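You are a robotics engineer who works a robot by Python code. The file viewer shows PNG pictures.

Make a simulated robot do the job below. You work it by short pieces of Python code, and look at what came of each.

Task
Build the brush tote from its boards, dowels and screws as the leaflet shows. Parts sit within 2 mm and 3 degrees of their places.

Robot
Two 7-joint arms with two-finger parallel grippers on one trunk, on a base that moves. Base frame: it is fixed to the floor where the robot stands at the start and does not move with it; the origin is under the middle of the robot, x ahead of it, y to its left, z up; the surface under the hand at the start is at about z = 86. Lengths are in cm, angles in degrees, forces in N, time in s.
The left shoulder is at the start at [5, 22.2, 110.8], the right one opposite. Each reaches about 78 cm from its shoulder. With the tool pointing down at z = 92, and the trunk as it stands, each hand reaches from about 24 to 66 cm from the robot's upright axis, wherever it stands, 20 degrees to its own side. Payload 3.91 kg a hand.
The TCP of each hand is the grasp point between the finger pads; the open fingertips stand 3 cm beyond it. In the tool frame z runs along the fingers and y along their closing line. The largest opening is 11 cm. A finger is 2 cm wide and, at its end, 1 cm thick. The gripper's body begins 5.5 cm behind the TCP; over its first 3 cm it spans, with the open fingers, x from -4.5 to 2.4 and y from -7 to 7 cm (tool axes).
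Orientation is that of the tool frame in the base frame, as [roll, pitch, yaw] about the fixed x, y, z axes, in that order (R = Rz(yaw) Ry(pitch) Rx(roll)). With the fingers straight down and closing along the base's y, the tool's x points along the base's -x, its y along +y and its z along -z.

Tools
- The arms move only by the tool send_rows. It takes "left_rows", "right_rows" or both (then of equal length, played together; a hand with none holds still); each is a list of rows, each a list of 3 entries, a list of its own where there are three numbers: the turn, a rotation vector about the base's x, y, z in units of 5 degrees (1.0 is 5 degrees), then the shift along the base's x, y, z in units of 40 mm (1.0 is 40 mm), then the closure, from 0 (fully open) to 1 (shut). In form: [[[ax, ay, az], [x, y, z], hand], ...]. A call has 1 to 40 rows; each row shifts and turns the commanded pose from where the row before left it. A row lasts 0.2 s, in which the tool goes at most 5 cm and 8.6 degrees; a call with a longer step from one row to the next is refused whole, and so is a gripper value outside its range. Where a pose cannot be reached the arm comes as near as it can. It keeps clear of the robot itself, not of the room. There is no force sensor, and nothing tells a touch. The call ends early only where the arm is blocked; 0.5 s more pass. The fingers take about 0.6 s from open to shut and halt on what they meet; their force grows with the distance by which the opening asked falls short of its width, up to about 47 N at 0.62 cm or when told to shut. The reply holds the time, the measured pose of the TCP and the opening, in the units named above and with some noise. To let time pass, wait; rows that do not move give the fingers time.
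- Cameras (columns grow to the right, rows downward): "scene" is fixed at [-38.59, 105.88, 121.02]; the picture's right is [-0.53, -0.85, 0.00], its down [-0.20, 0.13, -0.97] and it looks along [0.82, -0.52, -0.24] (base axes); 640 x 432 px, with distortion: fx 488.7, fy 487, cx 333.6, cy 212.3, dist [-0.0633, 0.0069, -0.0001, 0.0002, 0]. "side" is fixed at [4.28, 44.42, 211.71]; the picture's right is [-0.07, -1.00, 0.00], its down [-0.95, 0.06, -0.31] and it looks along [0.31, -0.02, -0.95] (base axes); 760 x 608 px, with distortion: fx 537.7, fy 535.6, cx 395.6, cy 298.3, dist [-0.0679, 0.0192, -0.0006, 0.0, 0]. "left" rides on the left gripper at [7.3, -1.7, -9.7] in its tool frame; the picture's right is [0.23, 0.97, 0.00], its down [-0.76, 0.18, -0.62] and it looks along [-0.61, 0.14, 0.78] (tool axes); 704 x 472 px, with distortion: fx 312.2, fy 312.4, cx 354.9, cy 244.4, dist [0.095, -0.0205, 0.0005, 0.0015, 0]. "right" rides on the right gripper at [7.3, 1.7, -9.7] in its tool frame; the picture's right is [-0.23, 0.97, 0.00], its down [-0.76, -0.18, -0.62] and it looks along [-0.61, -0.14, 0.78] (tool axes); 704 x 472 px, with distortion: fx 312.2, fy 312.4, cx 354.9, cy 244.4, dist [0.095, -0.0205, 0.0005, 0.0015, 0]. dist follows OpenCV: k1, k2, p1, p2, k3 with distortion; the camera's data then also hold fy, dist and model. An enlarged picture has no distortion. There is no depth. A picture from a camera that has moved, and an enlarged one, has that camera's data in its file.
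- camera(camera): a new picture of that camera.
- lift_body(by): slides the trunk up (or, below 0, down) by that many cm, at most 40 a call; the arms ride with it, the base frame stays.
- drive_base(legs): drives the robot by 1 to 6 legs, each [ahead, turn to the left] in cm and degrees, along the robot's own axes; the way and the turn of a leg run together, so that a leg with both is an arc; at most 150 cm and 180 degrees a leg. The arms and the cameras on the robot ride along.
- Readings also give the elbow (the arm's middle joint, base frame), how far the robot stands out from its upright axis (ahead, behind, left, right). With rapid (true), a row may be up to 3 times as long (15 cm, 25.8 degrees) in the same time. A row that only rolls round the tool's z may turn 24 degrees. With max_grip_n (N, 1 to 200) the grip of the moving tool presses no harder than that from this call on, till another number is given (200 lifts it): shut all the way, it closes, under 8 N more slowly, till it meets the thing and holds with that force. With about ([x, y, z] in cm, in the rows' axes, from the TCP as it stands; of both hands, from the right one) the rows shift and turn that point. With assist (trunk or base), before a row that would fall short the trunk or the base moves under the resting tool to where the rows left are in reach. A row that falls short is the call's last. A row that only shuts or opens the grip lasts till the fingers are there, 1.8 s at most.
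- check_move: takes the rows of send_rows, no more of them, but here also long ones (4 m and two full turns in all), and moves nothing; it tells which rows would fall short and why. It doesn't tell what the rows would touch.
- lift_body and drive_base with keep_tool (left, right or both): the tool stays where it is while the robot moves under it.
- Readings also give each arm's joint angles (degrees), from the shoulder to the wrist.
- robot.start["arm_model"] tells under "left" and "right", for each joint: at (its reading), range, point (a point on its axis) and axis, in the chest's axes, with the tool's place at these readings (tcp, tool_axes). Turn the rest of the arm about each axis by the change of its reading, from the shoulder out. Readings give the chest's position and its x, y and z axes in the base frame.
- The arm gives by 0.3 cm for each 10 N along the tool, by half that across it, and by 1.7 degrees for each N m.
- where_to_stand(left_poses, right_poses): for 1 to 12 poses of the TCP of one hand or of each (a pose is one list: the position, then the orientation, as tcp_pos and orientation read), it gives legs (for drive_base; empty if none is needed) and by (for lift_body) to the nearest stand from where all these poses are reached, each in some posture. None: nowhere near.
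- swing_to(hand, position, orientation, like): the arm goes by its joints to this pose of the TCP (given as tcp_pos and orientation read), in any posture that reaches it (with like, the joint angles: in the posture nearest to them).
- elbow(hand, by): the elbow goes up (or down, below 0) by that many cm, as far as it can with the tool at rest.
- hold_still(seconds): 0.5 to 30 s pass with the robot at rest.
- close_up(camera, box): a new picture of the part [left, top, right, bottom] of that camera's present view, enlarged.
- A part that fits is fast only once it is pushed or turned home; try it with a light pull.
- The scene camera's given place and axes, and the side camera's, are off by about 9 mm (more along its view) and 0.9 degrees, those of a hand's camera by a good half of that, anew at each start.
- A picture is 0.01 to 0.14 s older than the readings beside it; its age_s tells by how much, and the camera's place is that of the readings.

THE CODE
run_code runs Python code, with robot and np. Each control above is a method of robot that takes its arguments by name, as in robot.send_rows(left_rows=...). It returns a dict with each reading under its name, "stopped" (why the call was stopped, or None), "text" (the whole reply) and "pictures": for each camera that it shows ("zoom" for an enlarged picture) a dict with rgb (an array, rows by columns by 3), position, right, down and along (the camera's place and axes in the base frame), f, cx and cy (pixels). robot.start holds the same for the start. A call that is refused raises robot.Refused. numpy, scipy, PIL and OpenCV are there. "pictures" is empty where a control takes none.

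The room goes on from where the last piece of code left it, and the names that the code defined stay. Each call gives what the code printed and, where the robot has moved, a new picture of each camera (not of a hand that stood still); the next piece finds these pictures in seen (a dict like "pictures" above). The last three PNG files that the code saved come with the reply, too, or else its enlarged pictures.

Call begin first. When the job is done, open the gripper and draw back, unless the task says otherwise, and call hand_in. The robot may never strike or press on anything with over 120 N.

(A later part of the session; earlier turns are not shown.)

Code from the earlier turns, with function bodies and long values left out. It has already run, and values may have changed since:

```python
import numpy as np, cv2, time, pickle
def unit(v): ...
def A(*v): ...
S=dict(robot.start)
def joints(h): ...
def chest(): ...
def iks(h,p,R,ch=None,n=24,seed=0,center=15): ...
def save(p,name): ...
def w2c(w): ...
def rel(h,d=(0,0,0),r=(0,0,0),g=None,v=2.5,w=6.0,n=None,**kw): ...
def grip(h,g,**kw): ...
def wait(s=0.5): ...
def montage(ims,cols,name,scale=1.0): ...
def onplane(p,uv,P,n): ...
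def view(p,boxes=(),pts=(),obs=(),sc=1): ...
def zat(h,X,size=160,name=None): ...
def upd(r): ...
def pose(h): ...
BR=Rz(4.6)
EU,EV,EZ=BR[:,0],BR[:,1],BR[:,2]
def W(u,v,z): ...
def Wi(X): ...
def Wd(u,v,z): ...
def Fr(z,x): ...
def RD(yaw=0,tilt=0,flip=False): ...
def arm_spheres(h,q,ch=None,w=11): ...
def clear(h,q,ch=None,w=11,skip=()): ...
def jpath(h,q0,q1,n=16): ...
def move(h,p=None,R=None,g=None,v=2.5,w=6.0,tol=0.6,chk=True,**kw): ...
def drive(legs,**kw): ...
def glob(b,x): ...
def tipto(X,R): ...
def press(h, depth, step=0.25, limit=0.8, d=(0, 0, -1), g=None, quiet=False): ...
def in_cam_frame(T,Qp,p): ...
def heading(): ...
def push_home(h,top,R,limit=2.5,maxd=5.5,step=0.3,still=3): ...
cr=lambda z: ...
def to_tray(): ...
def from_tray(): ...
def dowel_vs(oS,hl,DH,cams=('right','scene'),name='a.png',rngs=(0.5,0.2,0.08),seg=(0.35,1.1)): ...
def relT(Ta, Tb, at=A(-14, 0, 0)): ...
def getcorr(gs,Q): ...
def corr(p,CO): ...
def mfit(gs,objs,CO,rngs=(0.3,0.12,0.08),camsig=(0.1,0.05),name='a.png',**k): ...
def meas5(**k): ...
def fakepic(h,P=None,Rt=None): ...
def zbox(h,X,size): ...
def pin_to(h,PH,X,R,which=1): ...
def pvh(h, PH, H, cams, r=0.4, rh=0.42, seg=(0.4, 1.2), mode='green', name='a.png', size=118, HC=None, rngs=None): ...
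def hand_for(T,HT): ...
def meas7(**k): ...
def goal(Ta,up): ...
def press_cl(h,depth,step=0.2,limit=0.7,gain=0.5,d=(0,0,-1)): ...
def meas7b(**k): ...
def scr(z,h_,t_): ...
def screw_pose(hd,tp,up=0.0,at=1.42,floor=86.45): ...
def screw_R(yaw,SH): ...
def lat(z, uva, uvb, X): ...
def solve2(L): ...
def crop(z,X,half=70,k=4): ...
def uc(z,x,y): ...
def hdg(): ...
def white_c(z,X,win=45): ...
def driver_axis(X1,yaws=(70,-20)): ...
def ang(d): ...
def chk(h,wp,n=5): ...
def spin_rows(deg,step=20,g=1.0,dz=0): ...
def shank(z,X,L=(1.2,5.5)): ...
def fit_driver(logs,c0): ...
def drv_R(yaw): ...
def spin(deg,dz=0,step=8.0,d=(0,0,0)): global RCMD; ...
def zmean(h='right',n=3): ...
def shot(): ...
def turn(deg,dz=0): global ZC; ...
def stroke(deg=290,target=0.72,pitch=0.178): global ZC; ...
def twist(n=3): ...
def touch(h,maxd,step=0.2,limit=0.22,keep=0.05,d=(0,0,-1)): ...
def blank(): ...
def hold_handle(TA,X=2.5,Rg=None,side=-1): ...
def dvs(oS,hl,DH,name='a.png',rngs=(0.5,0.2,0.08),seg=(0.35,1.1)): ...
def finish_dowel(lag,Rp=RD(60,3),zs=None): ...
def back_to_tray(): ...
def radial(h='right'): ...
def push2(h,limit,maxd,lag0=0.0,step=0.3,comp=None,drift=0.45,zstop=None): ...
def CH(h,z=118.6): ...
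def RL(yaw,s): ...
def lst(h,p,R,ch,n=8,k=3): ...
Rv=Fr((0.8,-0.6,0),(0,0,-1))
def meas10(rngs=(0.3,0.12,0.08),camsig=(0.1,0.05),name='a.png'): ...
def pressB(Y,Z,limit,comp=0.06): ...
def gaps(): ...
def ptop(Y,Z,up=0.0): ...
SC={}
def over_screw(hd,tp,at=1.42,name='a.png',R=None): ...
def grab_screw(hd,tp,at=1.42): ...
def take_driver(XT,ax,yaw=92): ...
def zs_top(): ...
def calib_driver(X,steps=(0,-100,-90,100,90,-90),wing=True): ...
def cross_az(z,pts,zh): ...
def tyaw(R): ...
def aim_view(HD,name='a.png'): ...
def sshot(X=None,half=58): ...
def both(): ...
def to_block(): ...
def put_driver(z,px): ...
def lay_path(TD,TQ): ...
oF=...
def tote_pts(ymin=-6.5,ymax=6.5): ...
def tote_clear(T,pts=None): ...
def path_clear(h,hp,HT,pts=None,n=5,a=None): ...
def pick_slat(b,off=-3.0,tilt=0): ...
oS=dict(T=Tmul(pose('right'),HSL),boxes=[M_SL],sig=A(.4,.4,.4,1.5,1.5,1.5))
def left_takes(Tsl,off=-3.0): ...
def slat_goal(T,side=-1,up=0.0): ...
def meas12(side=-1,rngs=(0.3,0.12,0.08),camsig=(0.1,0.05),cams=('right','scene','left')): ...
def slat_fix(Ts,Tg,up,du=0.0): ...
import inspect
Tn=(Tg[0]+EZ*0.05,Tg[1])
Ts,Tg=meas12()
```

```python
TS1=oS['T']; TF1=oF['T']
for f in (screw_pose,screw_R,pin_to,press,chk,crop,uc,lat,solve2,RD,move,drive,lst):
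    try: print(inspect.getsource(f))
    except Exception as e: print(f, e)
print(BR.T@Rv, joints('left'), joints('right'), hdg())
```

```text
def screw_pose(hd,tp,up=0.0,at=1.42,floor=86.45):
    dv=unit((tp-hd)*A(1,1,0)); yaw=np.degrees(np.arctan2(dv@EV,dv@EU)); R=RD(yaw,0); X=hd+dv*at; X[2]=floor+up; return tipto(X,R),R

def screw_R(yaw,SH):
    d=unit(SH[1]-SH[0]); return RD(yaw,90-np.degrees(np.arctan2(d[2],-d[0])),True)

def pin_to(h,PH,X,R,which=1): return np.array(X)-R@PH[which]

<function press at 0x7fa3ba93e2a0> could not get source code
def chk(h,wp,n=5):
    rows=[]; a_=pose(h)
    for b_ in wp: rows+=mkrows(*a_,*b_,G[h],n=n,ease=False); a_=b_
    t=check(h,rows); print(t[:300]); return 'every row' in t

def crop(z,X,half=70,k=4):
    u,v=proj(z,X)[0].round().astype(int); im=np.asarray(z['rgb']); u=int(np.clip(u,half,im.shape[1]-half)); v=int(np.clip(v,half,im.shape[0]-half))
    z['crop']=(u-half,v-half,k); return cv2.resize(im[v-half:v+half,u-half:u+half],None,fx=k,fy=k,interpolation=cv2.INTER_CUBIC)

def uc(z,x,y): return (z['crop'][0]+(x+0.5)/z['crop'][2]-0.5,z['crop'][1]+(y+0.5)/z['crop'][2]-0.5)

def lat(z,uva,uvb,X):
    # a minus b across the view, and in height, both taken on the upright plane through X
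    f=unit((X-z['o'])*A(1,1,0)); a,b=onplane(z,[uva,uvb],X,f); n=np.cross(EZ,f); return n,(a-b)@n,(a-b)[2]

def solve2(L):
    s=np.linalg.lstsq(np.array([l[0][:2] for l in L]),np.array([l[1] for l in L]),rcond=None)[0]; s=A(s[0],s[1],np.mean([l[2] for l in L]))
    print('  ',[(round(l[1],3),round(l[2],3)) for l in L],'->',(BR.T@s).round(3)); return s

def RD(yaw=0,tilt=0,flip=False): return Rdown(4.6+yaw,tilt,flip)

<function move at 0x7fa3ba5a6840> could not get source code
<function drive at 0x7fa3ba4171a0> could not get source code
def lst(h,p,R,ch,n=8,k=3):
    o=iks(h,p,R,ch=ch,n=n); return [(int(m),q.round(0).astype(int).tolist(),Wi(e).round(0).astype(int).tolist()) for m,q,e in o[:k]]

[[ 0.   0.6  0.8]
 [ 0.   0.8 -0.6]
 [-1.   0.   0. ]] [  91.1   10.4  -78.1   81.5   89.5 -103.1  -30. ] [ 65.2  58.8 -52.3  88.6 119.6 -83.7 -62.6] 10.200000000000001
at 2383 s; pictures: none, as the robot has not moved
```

```python
wpL=[(W(14,28,116),RD(-70,30)),(W(4,44,114),RD(-45,70)),(W(-5,53,108),Rv)]
chk('left',wpL,n=6)
print(BR.T@RD(-45,70), BR.T@RD(-37,90))
SHS=np.array([(1.4,0,2.72),(-1.7,0,2.92)])
HN=glob(TS1,A(-14.8,0,0))+EZ*0.6; HF=glob(TS1,A(14.8,0,0))+EZ*0.6; print(Wi(HN),Wi(HF))
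for hd_ in (20,35,50,65):
    for nm,H_,yaws in (('near',HN,(50,70,90)),('far',HF,(25,))):
        for yw in yaws:
            R_=screw_R(yw,SHS); print(hd_,nm,yw,lst('right',pin_to('right',SHS,H_,R_),R_,CH(hd_,118),n=6,k=2))
```

```text
every row is in reach
[[-0.242  0.707  0.664]
 [ 0.242  0.707 -0.664]
 [-0.94   0.    -0.342]] [[-0.     0.602  0.799]
 [ 0.     0.799 -0.602]
 [-1.     0.    -0.   ]]
[ 15.889   2.185 100.1  ] [ 16.169  31.783 100.178]
20 near 50 [(3, [-29, 60, -1, 141, -21, -13, -110], [-13, -39, 104]), (3, [28, 86, -69, 141, -63, -35, -56], [-4, -40, 115])]
20 near 70 [(16, [-11, 16, 22, 128, -89, 65, -53], [-17, -23, 90]), (5, [39, 89, -74, 128, 51, 23, -166], [-4, -40, 116])]
20 near 90 [(31, [59, 83, -86, 112, 8, 42, -122], [-2, -39, 115]), (31, [-2, 31, 14, 112, -68, 74, -63], [-10, -28, 93])]
20 far 25 [(25, [55, 3, -87, 100, -30, -89, -97], [7, -4, 101])]
35 near 50 []
35 near 70 [(10, [103, 124, -135, 134, 8, 22, -131], [-9, -39, 113]), (10, [-25, 8, 46, 134, -80, 69, -57], [-18, -21, 91])]
35 near 90 [(24, [71, 106, -108, 119, 17, 47, -135], [0, -37, 120]), (24, [-22, 27, 41, 119, -62, 76, -65], [-10, -26, 93])]
35 far 25 [(23, [16, 0, -47, 112, 122, 70, 54], [-5, -3, 90]), (21, [43, 16, -73, 112, -40, -94, -105], [8, -3, 97])]
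50 near 50 []
50 near 70 [(9, [-33, -3, 70, 135, -69, 75, -63], [-18, -17, 93]), (2, [83, 144, -128, 135, 21, 37, -146], [-9, -34, 120])]
50 near 90 [(22, [-34, 14, 65, 121, -57, 84, -68], [-11, -22, 94]), (15, [79, 132, -120, 121, 10, 55, -133], [-2, -34, 121])]
50 far 25 [(20, [21, 22, -51, 124, -52, -91, -116], [6, -2, 92]), (20, [6, 6, -35, 124, 118, 72, 52], [-4, -2, 89])]
65 near 50 [(2, [11, 112, -128, 142, 80, 109, 151], [18, -14, 127]), (0, [-1, -22, 119, 142, -77, 96, -59], [-16, 4, 90])]
65 near 70 [(9, [-32, -14, 94, 130, -60, 85, -66], [-18, -11, 93])]
65 near 90 [(22, [-41, 2, 85, 117, -50, 92, -72], [-12, -18, 95]), (3, [62, 143, -128, 117, 24, 71, -152], [2, -26, 128])]
65 far 25 [(9, [0, 23, -29, 135, -60, -87, -121], [4, -2, 90]), (9, [-7, 10, -21, 135, 115, 73, 52], [-3, -2, 89])]
at 2383 s; pictures: scene, side
```

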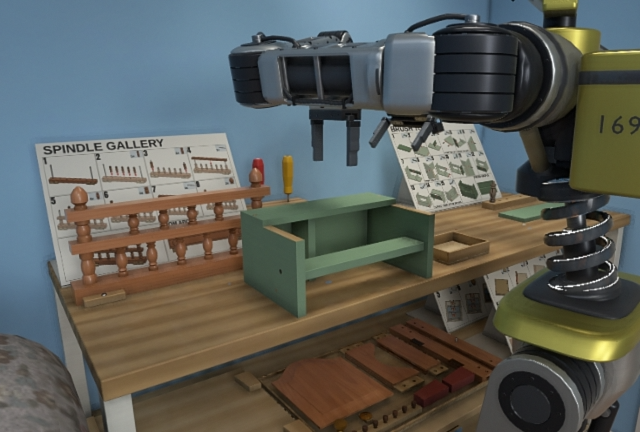

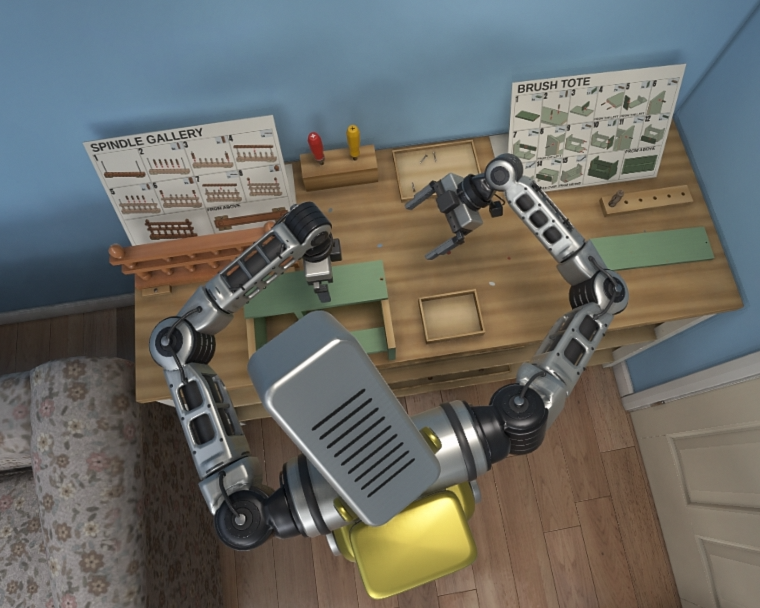

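```python
for P_,R_ in wpL: move('left',P_,R_,v=3,w=8)
wait()
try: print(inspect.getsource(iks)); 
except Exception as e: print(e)
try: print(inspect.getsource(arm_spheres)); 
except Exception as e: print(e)
SH8=np.array([(1.4,0,2.6),(-1.7,0,3.04)])
for hd_ in (20,35,45):
    R_=screw_R(25,SH8); P_=pin_to('right',SH8,HF,R_)
    o=iks('right',P_,R_,ch=CH(hd_,123),n=14,center=0)
    print(hd_,[(int(m),q.round(0).astype(int).tolist(),Wi(e).round(0).astype(int).tolist()) for m,q,e in sorted(o,key=lambda t:-t[2][2])[:4]])
```

```text
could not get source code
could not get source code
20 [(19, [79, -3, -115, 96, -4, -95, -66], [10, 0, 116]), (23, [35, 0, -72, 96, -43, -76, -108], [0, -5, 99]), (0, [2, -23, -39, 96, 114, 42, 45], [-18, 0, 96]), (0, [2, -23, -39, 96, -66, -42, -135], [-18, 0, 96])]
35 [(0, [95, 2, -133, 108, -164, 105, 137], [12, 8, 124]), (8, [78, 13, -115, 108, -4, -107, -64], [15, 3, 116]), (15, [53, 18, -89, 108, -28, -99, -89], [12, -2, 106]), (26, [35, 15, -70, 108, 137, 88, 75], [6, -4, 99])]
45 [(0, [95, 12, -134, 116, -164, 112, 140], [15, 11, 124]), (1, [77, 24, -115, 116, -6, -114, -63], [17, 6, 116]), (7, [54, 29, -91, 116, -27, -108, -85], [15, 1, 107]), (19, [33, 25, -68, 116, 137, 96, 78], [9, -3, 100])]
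at 2389 s; pictures: scene, left, side
```

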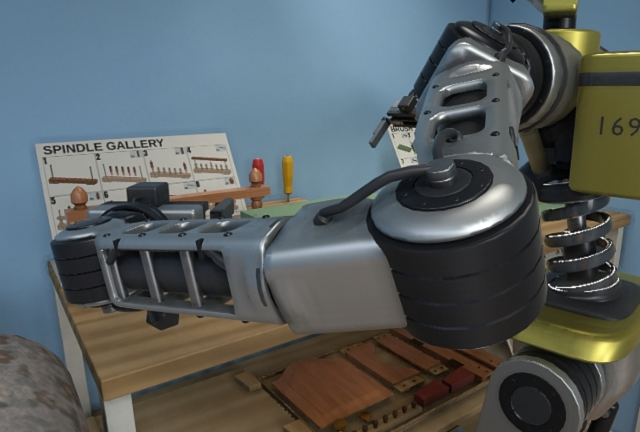

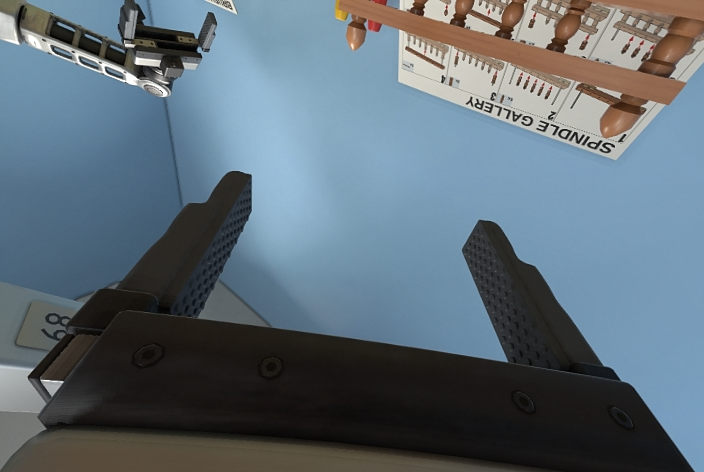

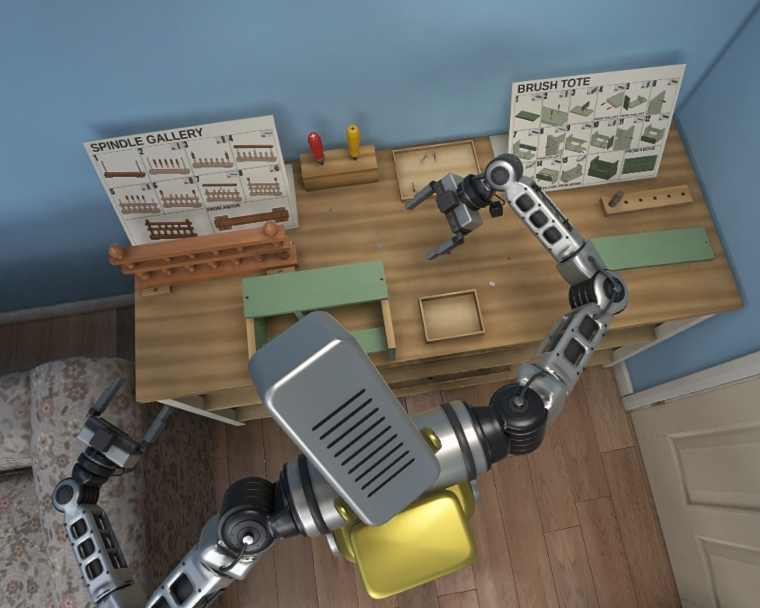

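```python
move('left',W(-8,53,98),Rv,v=2.5); wait()
r=robot.elbow(hand='left',by=-15); upd(r); print(r['text'][:300]); print(joints('left'),Wi(S['left_elbow']) if 'left_elbow' in S else [k for k in S])
```

```text
t: 2391.8
left_tcp_pos: [16.55, 92.08, 98.04]
left_orientation: [-82.2, 89.6, -114.3]
left_grip_width: 10.49
left_joint angles: [145.1, 146.6, -138.2, 91.8, 137.3, -79.9, -95.6]
left_elbow: [-17.68, 80.02, 102.4]
left hand out of reach, approached as far as the arm can: row 1
right_tcp_pos: [51.53, 
[ 145.1  146.6 -138.2   91.8  137.3  -79.9  -95.6] [-43.27   43.631 102.4  ]
at 2392 s; pictures: scene, left, side
```

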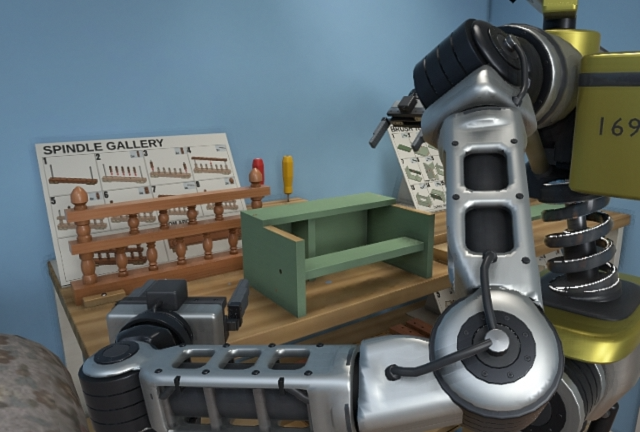

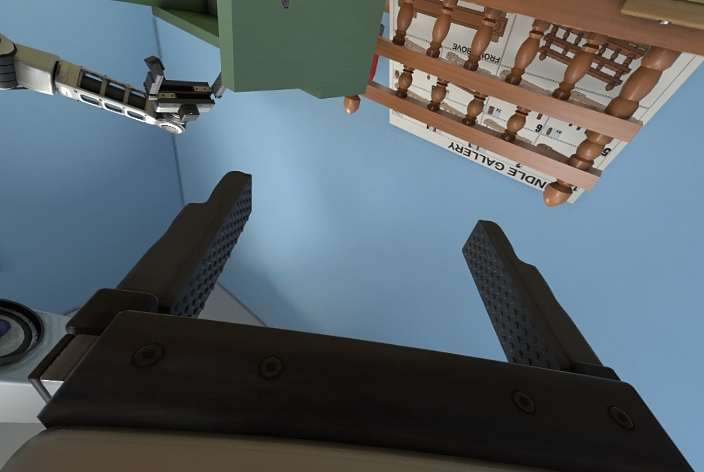

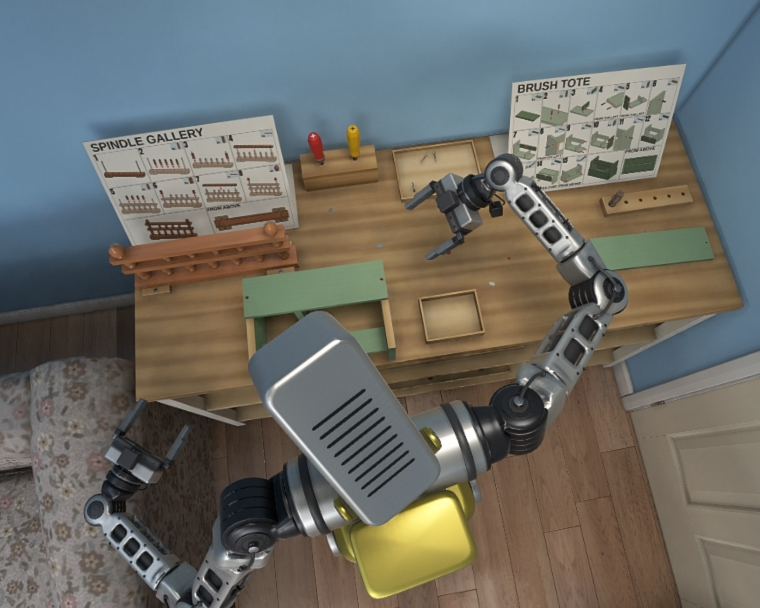

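```python
wp=[(W(26,-14,114),RD(60,20)),(W(30,-16,112),RD(10,10))]
if chk('right',wp):
    for P_,R_ in wp: move('right',P_,R_,v=3,w=8)
    wait(); drive([[0,50-hdg()]],keep_tool='both'); print(hdg(),Wi(pose('right')[0]),Wi(pose('left')[0]),joints('right'),joints('left'),chest()[0] if isinstance(chest(),tuple) else chest())
```

```text
every row is in reach
robot [-28.4   6.  123.2] 16.200000000000003 None
16.200000000000003 [ 29.932 -15.89  111.854] [-8.125 52.919 98.196] [  82.    60.1  -64.3   87.4   79.9 -100.2   30.5] [ 153.3  143.2 -147.1   90.8  134.9  -78.2  -94. ] [  0.13  43.66 123.16]
at 2398 s; pictures: scene, right, left, side
```

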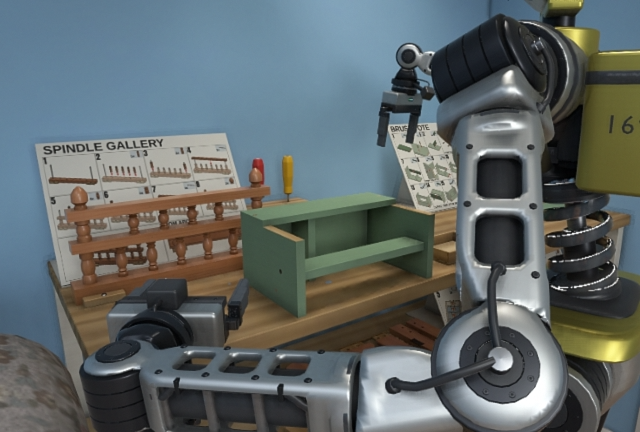

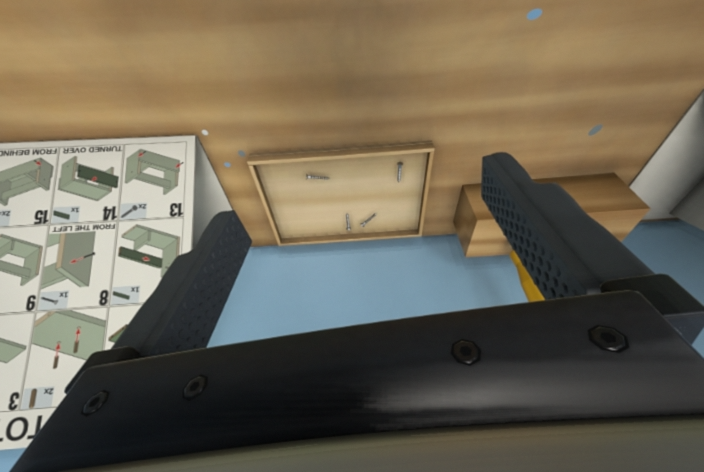

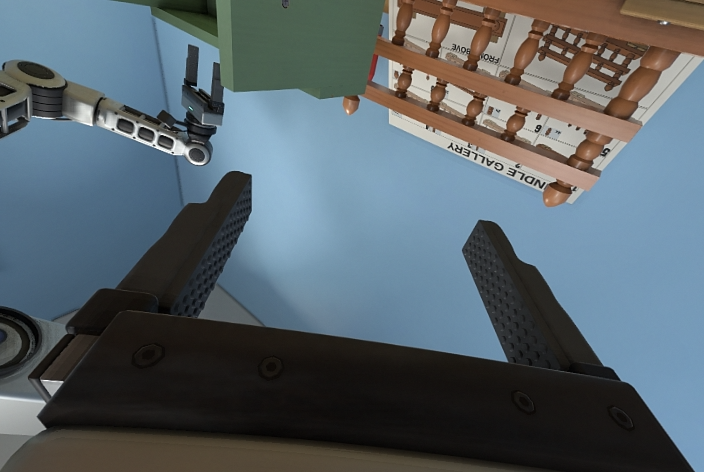

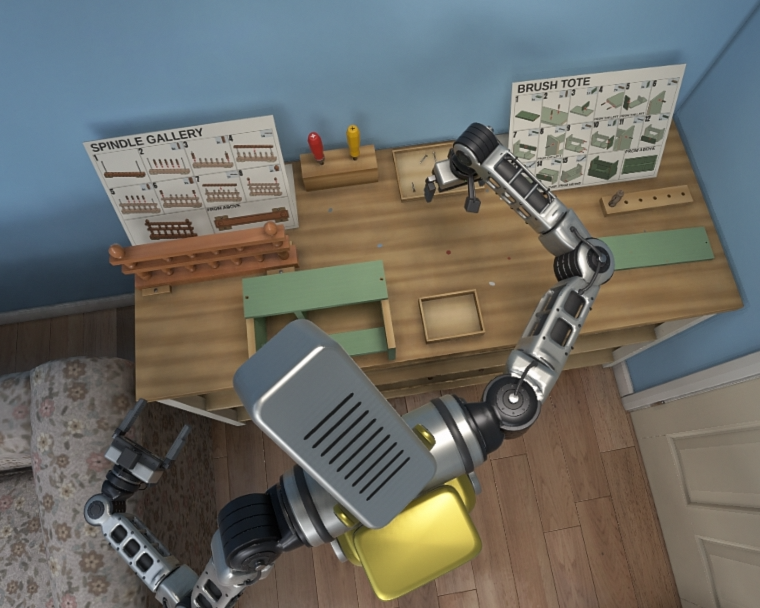

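```python
def RB(a,l,z,h=None):
    h=hdg() if h is None else h; c,s_=np.cos(np.radians(h)),np.sin(np.radians(h)); return W(-28.45+a*c-l*s_,6+a*s_+l*c,z)
h_=hdg()
for (a,l,z),yw,tl in (((22,42,102),0,90),((25,42,102),0,70),((22,45,100),10,60),((25,40,104),-10,90)):
    R_=RD(h_+yw,tl); print(a,l,z,yw,tl,Wi(RB(a,l,z)).round(0),lst('left',RB(a,l,z),R_,None,n=10,k=4))
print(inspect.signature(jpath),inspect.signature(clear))
print(jpath('left',joints('left'),joints('left')+1))
```

```text
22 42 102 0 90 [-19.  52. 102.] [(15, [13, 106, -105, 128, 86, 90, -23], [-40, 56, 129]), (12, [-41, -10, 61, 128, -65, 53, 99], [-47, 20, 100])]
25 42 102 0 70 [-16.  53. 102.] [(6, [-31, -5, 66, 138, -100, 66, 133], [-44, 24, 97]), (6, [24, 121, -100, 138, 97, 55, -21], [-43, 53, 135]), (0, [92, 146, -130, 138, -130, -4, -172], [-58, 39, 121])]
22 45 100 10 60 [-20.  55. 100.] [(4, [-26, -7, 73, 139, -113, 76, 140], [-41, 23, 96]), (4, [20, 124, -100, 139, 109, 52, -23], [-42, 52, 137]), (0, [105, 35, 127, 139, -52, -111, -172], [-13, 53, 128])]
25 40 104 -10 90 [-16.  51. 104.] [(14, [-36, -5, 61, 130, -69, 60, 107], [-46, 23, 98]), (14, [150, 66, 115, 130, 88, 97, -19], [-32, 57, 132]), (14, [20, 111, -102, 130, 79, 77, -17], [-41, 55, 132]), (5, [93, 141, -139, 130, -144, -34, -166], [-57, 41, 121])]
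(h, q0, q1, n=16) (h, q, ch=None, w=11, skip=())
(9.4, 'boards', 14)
at 2398 s; pictures: none, as the robot has not moved
```

```python
wp=[(W(-6,52,110),Rv),(W(4,44,116),RD(-30,75)),(W(16,40,120),RD(10,80))]
if chk('left',wp):
    for P_,R_ in wp: move('left',P_,R_,v=3,w=8); print(joints('left'),Wi(S['left_elbow']).round(0))
    wait()
    print(lst('left',*pose('left'),None,n=12,k=6))
```

```text
every row is in reach
[ 148.1  133.7 -138.1  106.6  140.8  -67.6  -78. ] [-45.  48. 106.]
[ 131.   100.  -131.3  124.7  130.5  -26.6  -48.5] [-40.  57. 119.]
[ 109.4   61.2 -112.1  129.5   10.1  -58.9   95.3] [-23.  57. 128.]
[(14, [87, 63, -86, 130, 11, -61, 83], [-22, 58, 123]), (14, [-45, 130, 38, 130, 6, -56, 117], [-21, 54, 136])]
at 2404 s; pictures: scene, left, side
```

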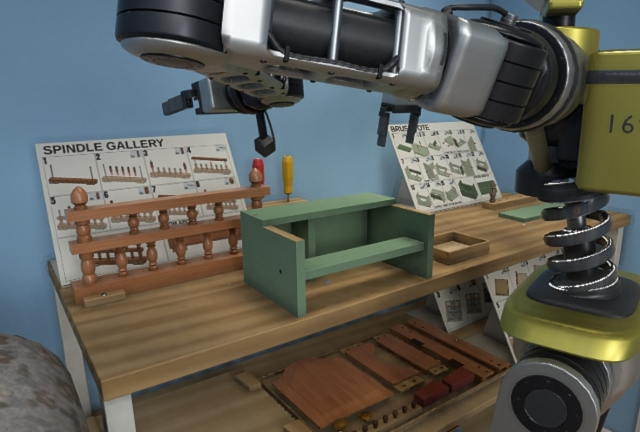

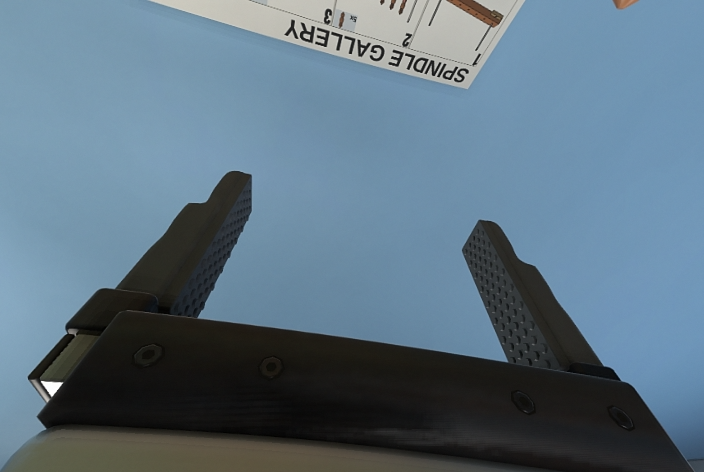

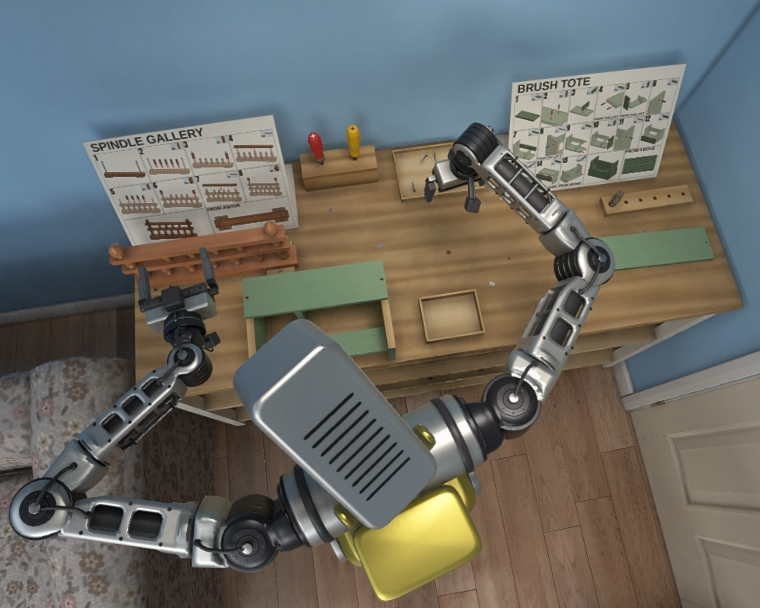

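```python
move('left',W(14,40,129),RD(10,80),v=3); wait()
drive([[0,50-hdg()]],keep_tool='right'); print(hdg(),Wi(pose('right')[0]),Wi(pose('left')[0]),joints('right'),joints('left'),Wi(S['left_elbow']))
for k in ('s1','s4'):
    P_,R_=screw_pose(*SC[k]); print(k,Wi(P_),lst('right',P_,R_,None), lst('right',P_,R_,CH(50,118)))
```

```text
robot [-28.6   6.  123.1] 50.1 None
50.1 [ 29.898 -15.891 111.856] [-12.202  57.91  129.005] [ 78.6 122.5 -70.4 107.4  94.7 -88.7  26.3] [ 123.1   63.9 -106.1  130.4   32.4  -59.    82.2] [-53.688  50.318 130.7  ]
Traceback (most recent call last):
  File "code330", line 4, in <module>
    P_,R_=screw_pose(*SC[k]); print(k,Wi(P_),lst('right',P_,R_,None), lst('right',P_,R_,CH(50,118)))
                      ~~^^^
KeyError: 's1'
at 2412 s; pictures: scene, left, side
```

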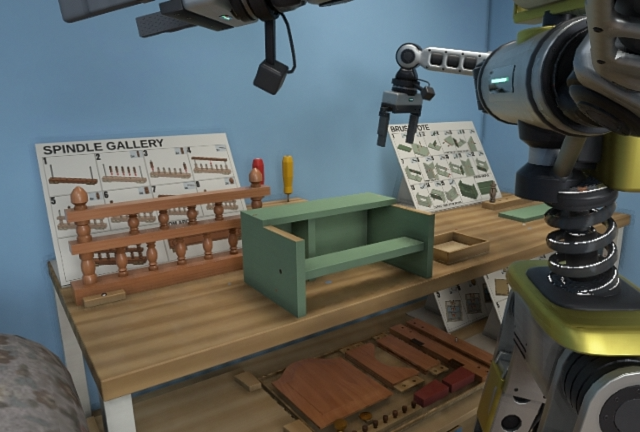

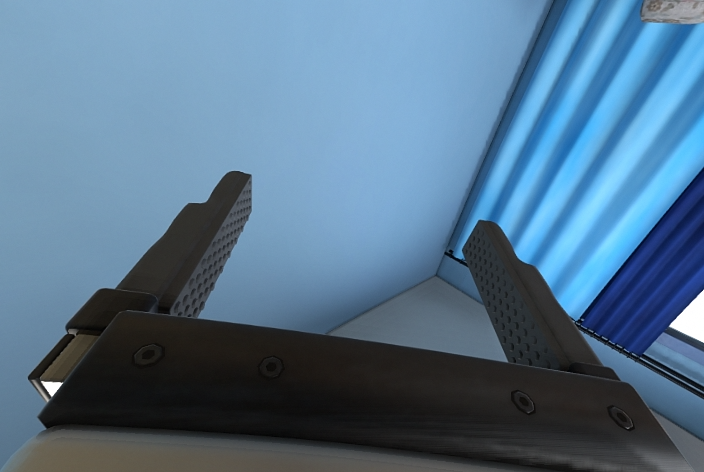

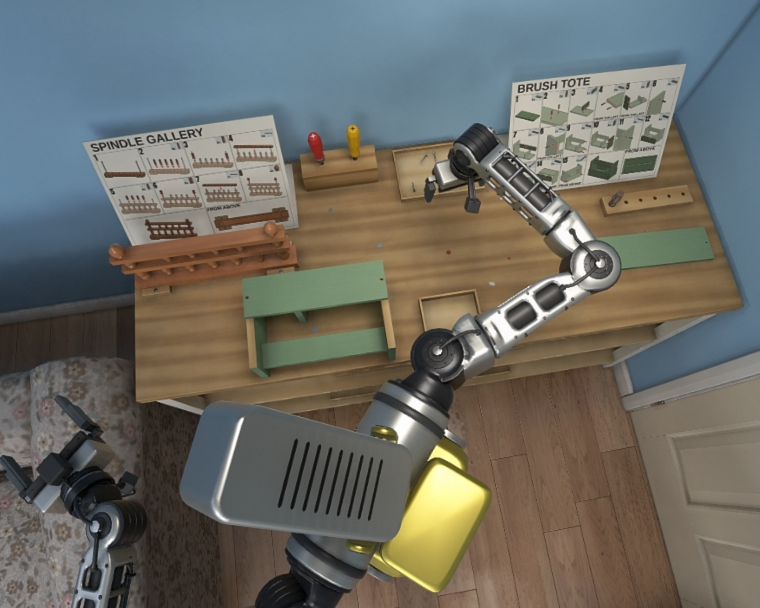

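```python
print({k:[Wi(x).round(2).tolist() for x in v] for k,v in SC.items()})
for k in SC:
    P_,R_=screw_pose(*SC[k]); print(k,Wi(P_).round(1),lst('right',P_,R_,None,k=1), lst('right',P_,R_,CH(50,116),k=1))
```

```text
{1: [[44.51, -22.0, 86.82], [45.28, -19.03, 86.6]], 3: [[46.81, -12.7, 86.82], [46.81, -16.39, 86.6]], 4: [[43.67, -10.24, 86.82], [46.73, -10.25, 86.6]], 5: [[54.68, -17.35, 86.82], [51.55, -17.28, 86.6]], 6: [[54.06, -15.33, 86.82], [51.97, -12.95, 86.6]]}
1 [ 44.9 -20.6  89.4] [(28, [63, 48, 102, 31, 106, 79, 72], [20, -7, 114])] [(37, [63, 86, -81, 42, 102, -77, -71], [17, -21, 114])]
3 [ 46.8 -14.1  89.4] [(24, [68, 44, 103, 27, 100, 77, -114], [20, -5, 115])] [(36, [79, 78, -96, 39, -78, 78, -80], [19, -17, 114])]
4 [ 45.1 -10.2  89.4] [(42, [57, 75, -78, 44, 99, -70, 17], [19, -16, 118])] [(35, [67, 81, -78, 52, 94, -79, 21], [18, -18, 114])]
5 [ 53.3 -17.3  89.4] [] []
6 [ 53.1 -14.3  89.4] [] []
at 2412 s; pictures: none, as the robot has not moved
```

```python
def screw_pose(hd,tp,up=0.0,at=1.38,floor=86.45,tilt=None):
    tilt=TILT if tilt is None else tilt
    dv=unit((tp-hd)*A(1,1,0)); yaw=np.degrees(np.arctan2(dv@EV,dv@EU)); R=RD(yaw,tilt); X=hd+dv*at; X[2]=floor+up+abs(np.sin(np.radians(tilt))); return tipto(X,R),R
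TILT=4
wp=[(W(40,-11,104),RD(0,4))]
if chk('right',wp):
    move('right',*wp[0],g=w2c(1.5),v=3,w=8)
    z,P,R=over_screw(*SC[4],at=1.38); print(joints('right'),chest())
```

```text
every row is in reach
tip - plan [-0.    0.19  0.89]
[ 58.8  80.  -82.1  54.2  97.5 -64.9  22.8] (array([ -0.06,  43.65, 123.07]), array([[ 0.578, -0.816,  0.   ],
       [ 0.816,  0.578,  0.   ],
       [ 0.   ,  0.   ,  1.   ]]))
at 2417 s; pictures: scene, right, side, a.png
```

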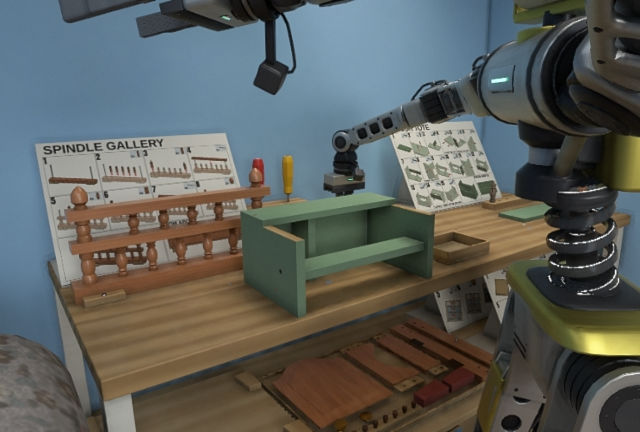

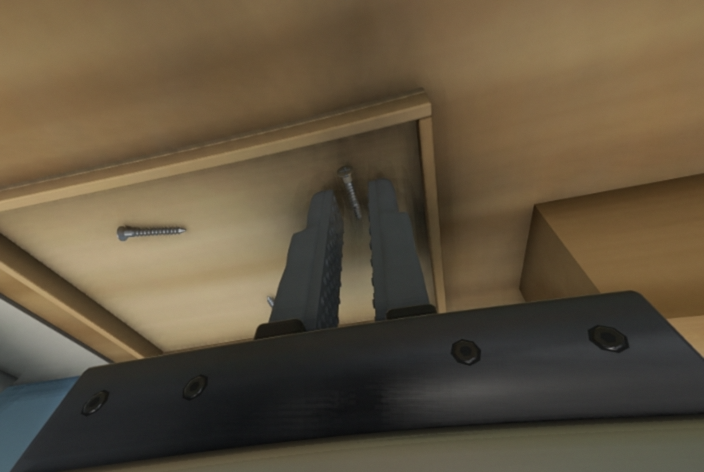

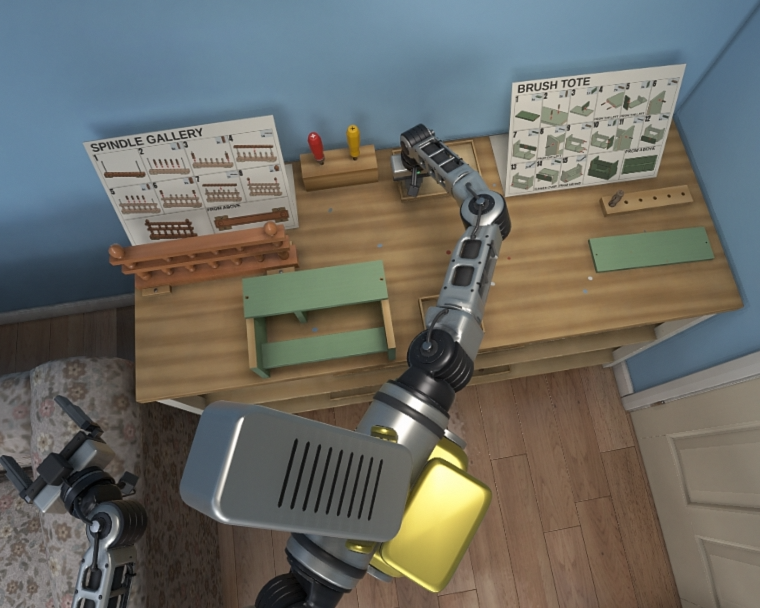

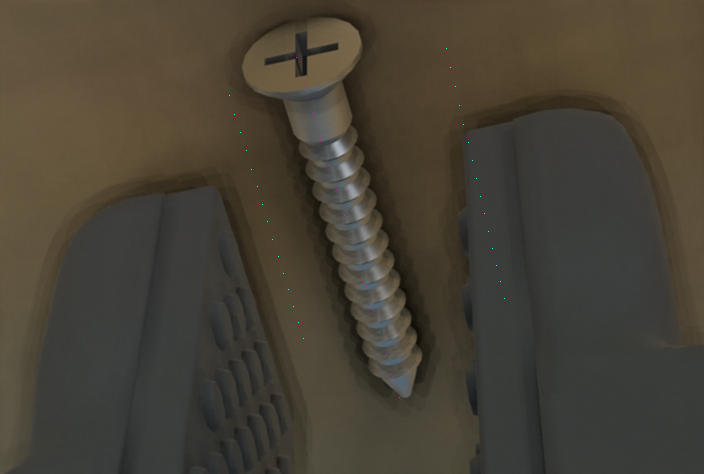

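```python
SC[4]=scr(z,(302,54),(404,398))
zf=grab_screw(*SC[4],at=1.38)
rel('right',(0,0,1.0),v=0.6); rel('right',(0,0,7),v=2); wait(); print(S['right_grip_width'])
P,R=pose('right'); z=zat('right',P+R@A(0.3,0,2.75),110); save(view(z),'a.png')
```

```text
[ 43.65 -10.2   86.82] [ 46.75 -10.22  86.6 ] 3.1
touch: sent 0.75 lag 0.22
floor 86.61 width 0.22
0.22
at 2426 s; pictures: scene, right, side, a.png
```

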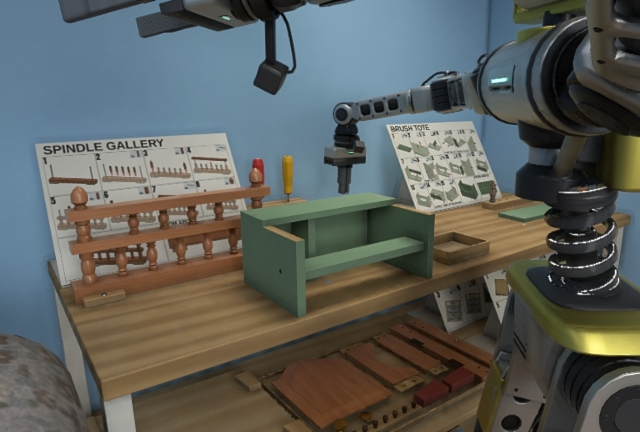

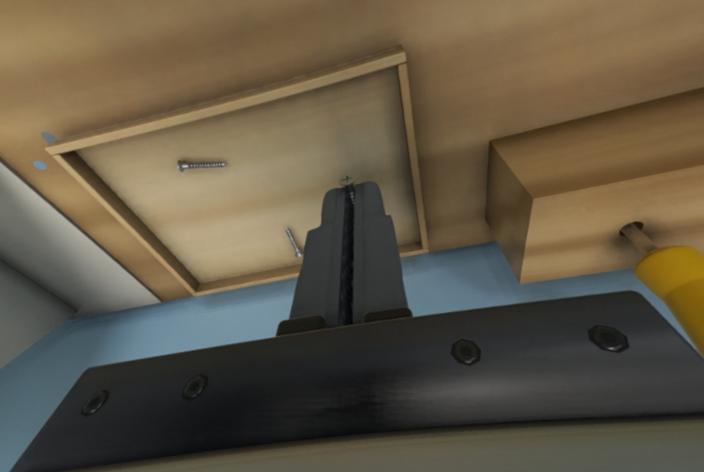

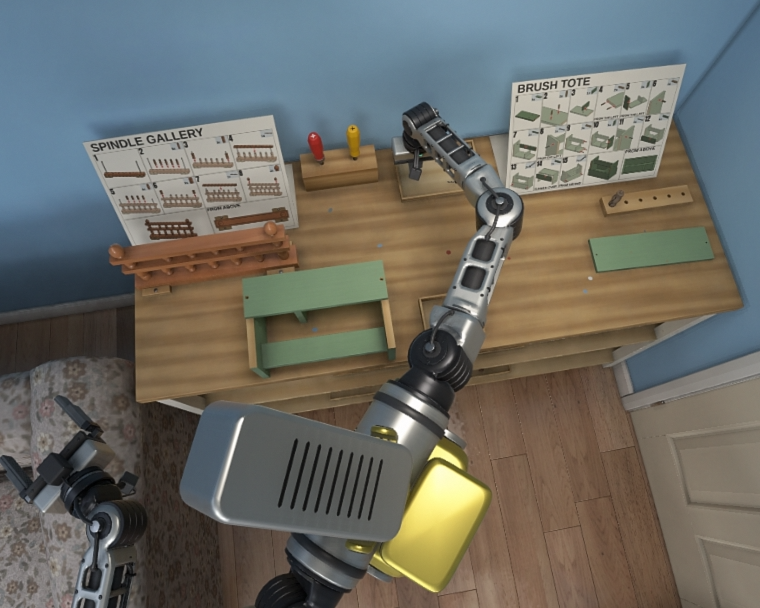

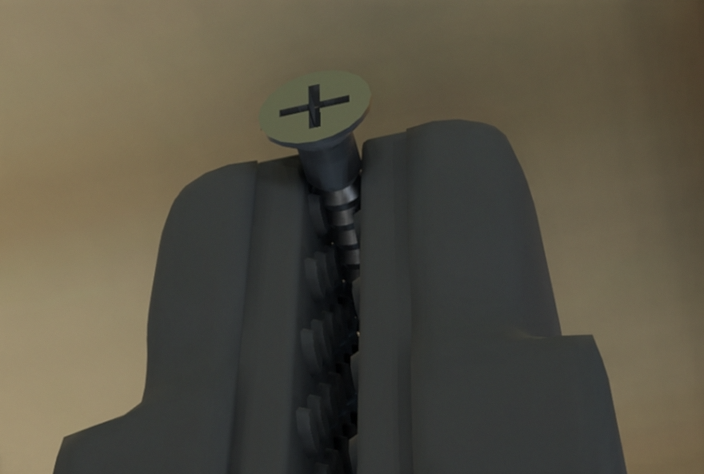

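```python
wp=[(W(42,-10,104),RD(0,4)),(W(36,-4,112),RD(0,20)),(W(36,0,118),RD(45,70)),(W(32,10,122),Fr((1,1,0),(1,-1,0))),(W(26,22,120),RD(25,83,True))]
if chk('right',wp):
    for P_,R_ in wp: move('right',P_,R_,v=3,w=8); print(joints('right'),Wi(S['right_elbow']).round(0))
    wait(); print(S['right_grip_width'])
    move('left',W(-20,59,129),RD(50,80),v=3); wait()
    P,R=pose('right'); zs=zat('scene',P+R@A(0,0,2.8),100); save(crop(zs,P+R@A(0,0,2.8),90,4),'a.png')
```

```text
every row is in reach
[ 69.   92.4 -70.4  73.   89.2 -85.7  30.8] [ 15. -23. 123.]
[ 75.1 101.4 -64.3 105.9  79.3 -88.4  54.5] [ 12. -26. 125.]
[ 90.  122.8 -86.6 120.2  85.1 -23.2   6.6] [  2. -32. 123.]
[ 101.5  113.1 -100.8  133.1    3.2  -25.7   -7.7] [  7. -30. 121.]
[ 85.9  69.3 -88.  136.8   4.8 -92.6 -89. ] [ 20. -12. 122.]
0.25
at 2439 s; pictures: scene, right, left, side, a.png
```

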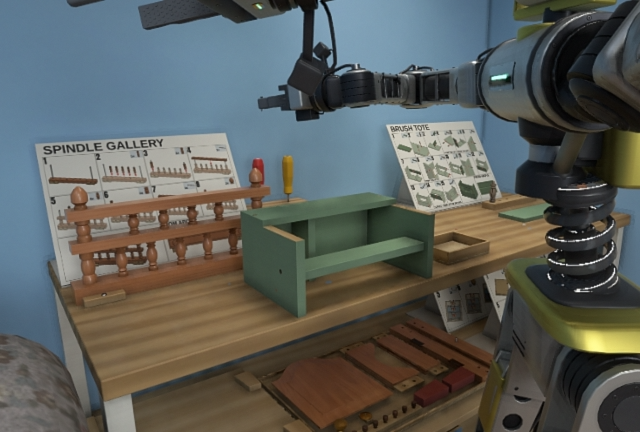

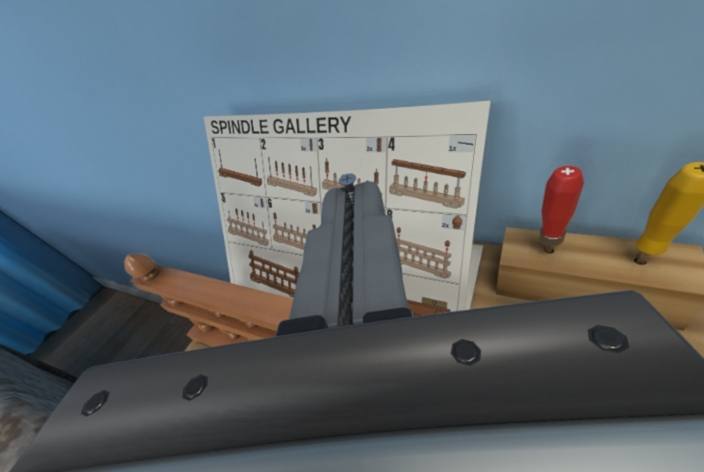

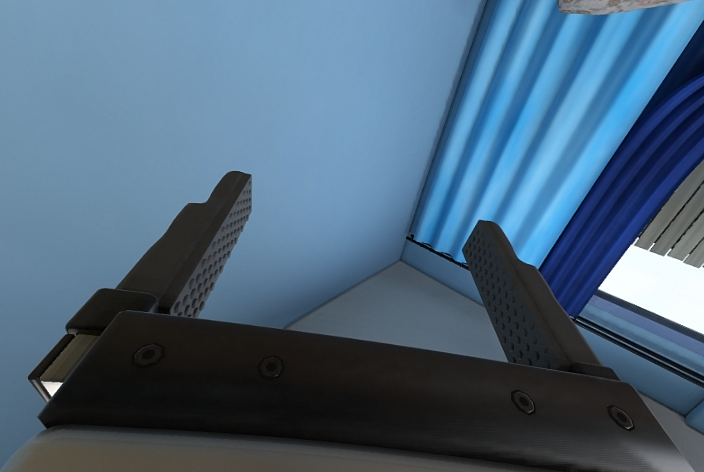

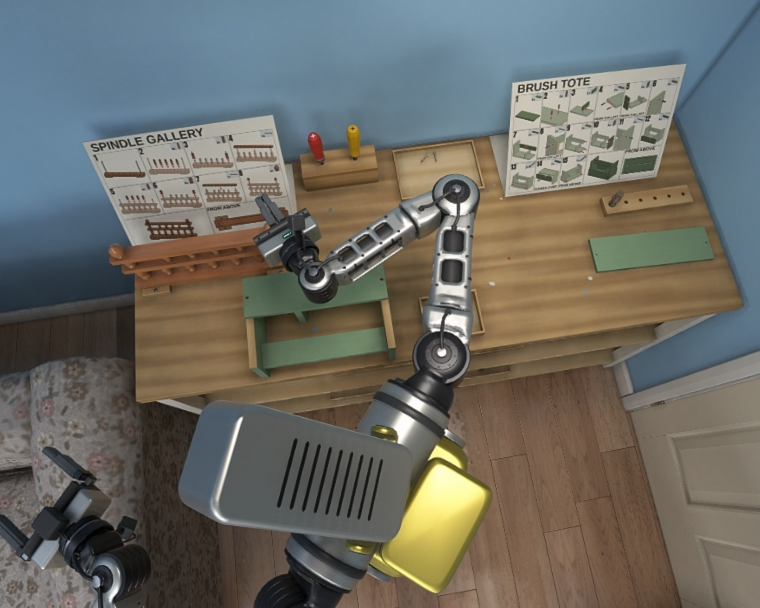

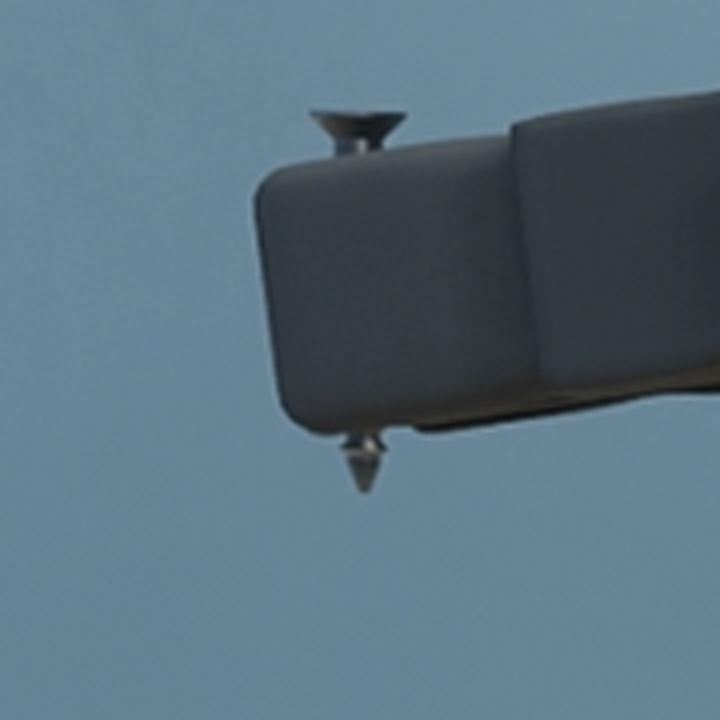

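```python
def screw_in_hand(zr,hpx,zs,hs,ts,L=3.1):
    P,R=pose('right'); zr=zr if zr is not None else None
    hd=onplane(zr,[hpx],P,R[:,1])[0]; h_t=R.T@(hd-P)
    a,b=onplane(zs,[uc(zs,*hs),uc(zs,*ts)],P,R[:,1]); d=unit(R.T@(b-a)); print('head',h_t.round(2),'dir',d.round(3),'len',round(np.linalg.norm(a-b),2))
    return np.array([h_t,h_t+d*L])
P,R=pose('right'); zr=zat('right',P+R@A(0.3,0,2.75),110); save(view(zr),'a.png')
SH=screw_in_hand(zr,(314,104),zs,(358,113),(365,493)); print(SH)
drive([[0,22-hdg()]],keep_tool='right'); print(joints('right'),Wi(S['right_elbow']),S['right_grip_width'])
```

```text
head [1.45 0.   2.6 ] dir [-0.989 -0.     0.145] len 3.04
[[ 1.453  0.     2.597]
 [-1.615 -0.     3.045]]
robot [-28.5   6.  123.3] 21.9 None
[ 88.8  29.  -90.2 111.4   6.  -79.5 -90.7] [ 14.344 -14.487 122.65 ] 0.25
at 2444 s; pictures: scene, left, side, a.png
```

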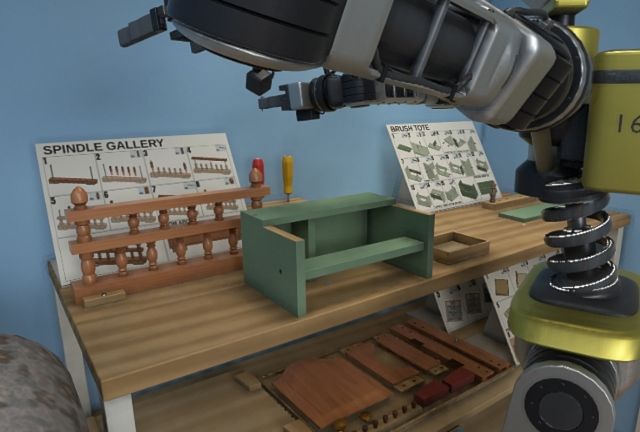

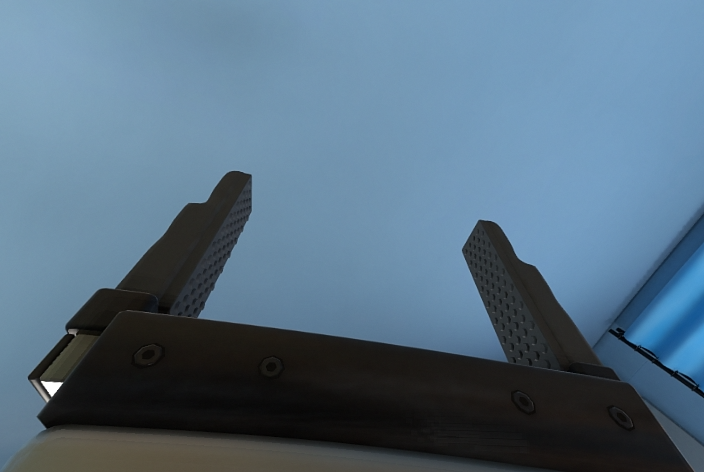

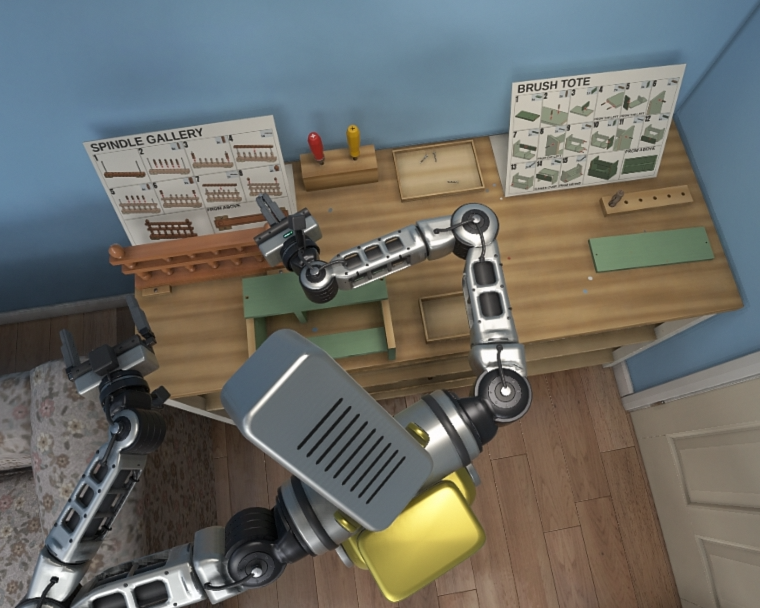

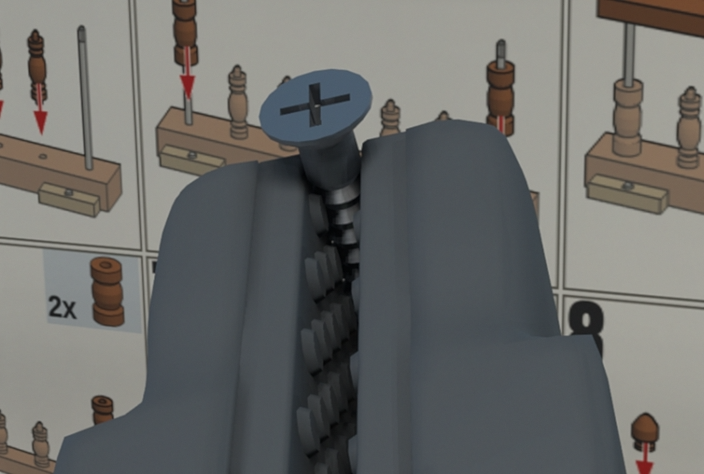

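```python
Rs=screw_R(25,SH)
wp=[(pin_to('right',SH,HF+EZ*12,Rs),Rs),(pin_to('right',SH,HF+EZ*4,Rs),Rs),(pin_to('right',SH,HF-EZ*0.6,Rs),Rs)]
if chk('right',wp):
    for P_,R_ in wp[:2]: move('right',P_,R_,v=2,w=5); print(joints('right'),Wi(S['right_elbow']).round(0))
    wait(); print(chest()[0])
    zr=zat('right',HF,200); zs=zat('scene',HF,110); montage([view(zr),view(zs)],2,'a.png')
```

```text
every row is in reach
[  81.7    3.8  -94.8  107.    -0.6 -100.3  -85.6] [ 12.  -2. 119.]
[  74.     3.3 -103.   101.6   -9.   -97.   -78.6] [ 11.  -2. 114.]
[  0.07  43.73 123.28]
at 2448 s; pictures: scene, right, side, a.png
```

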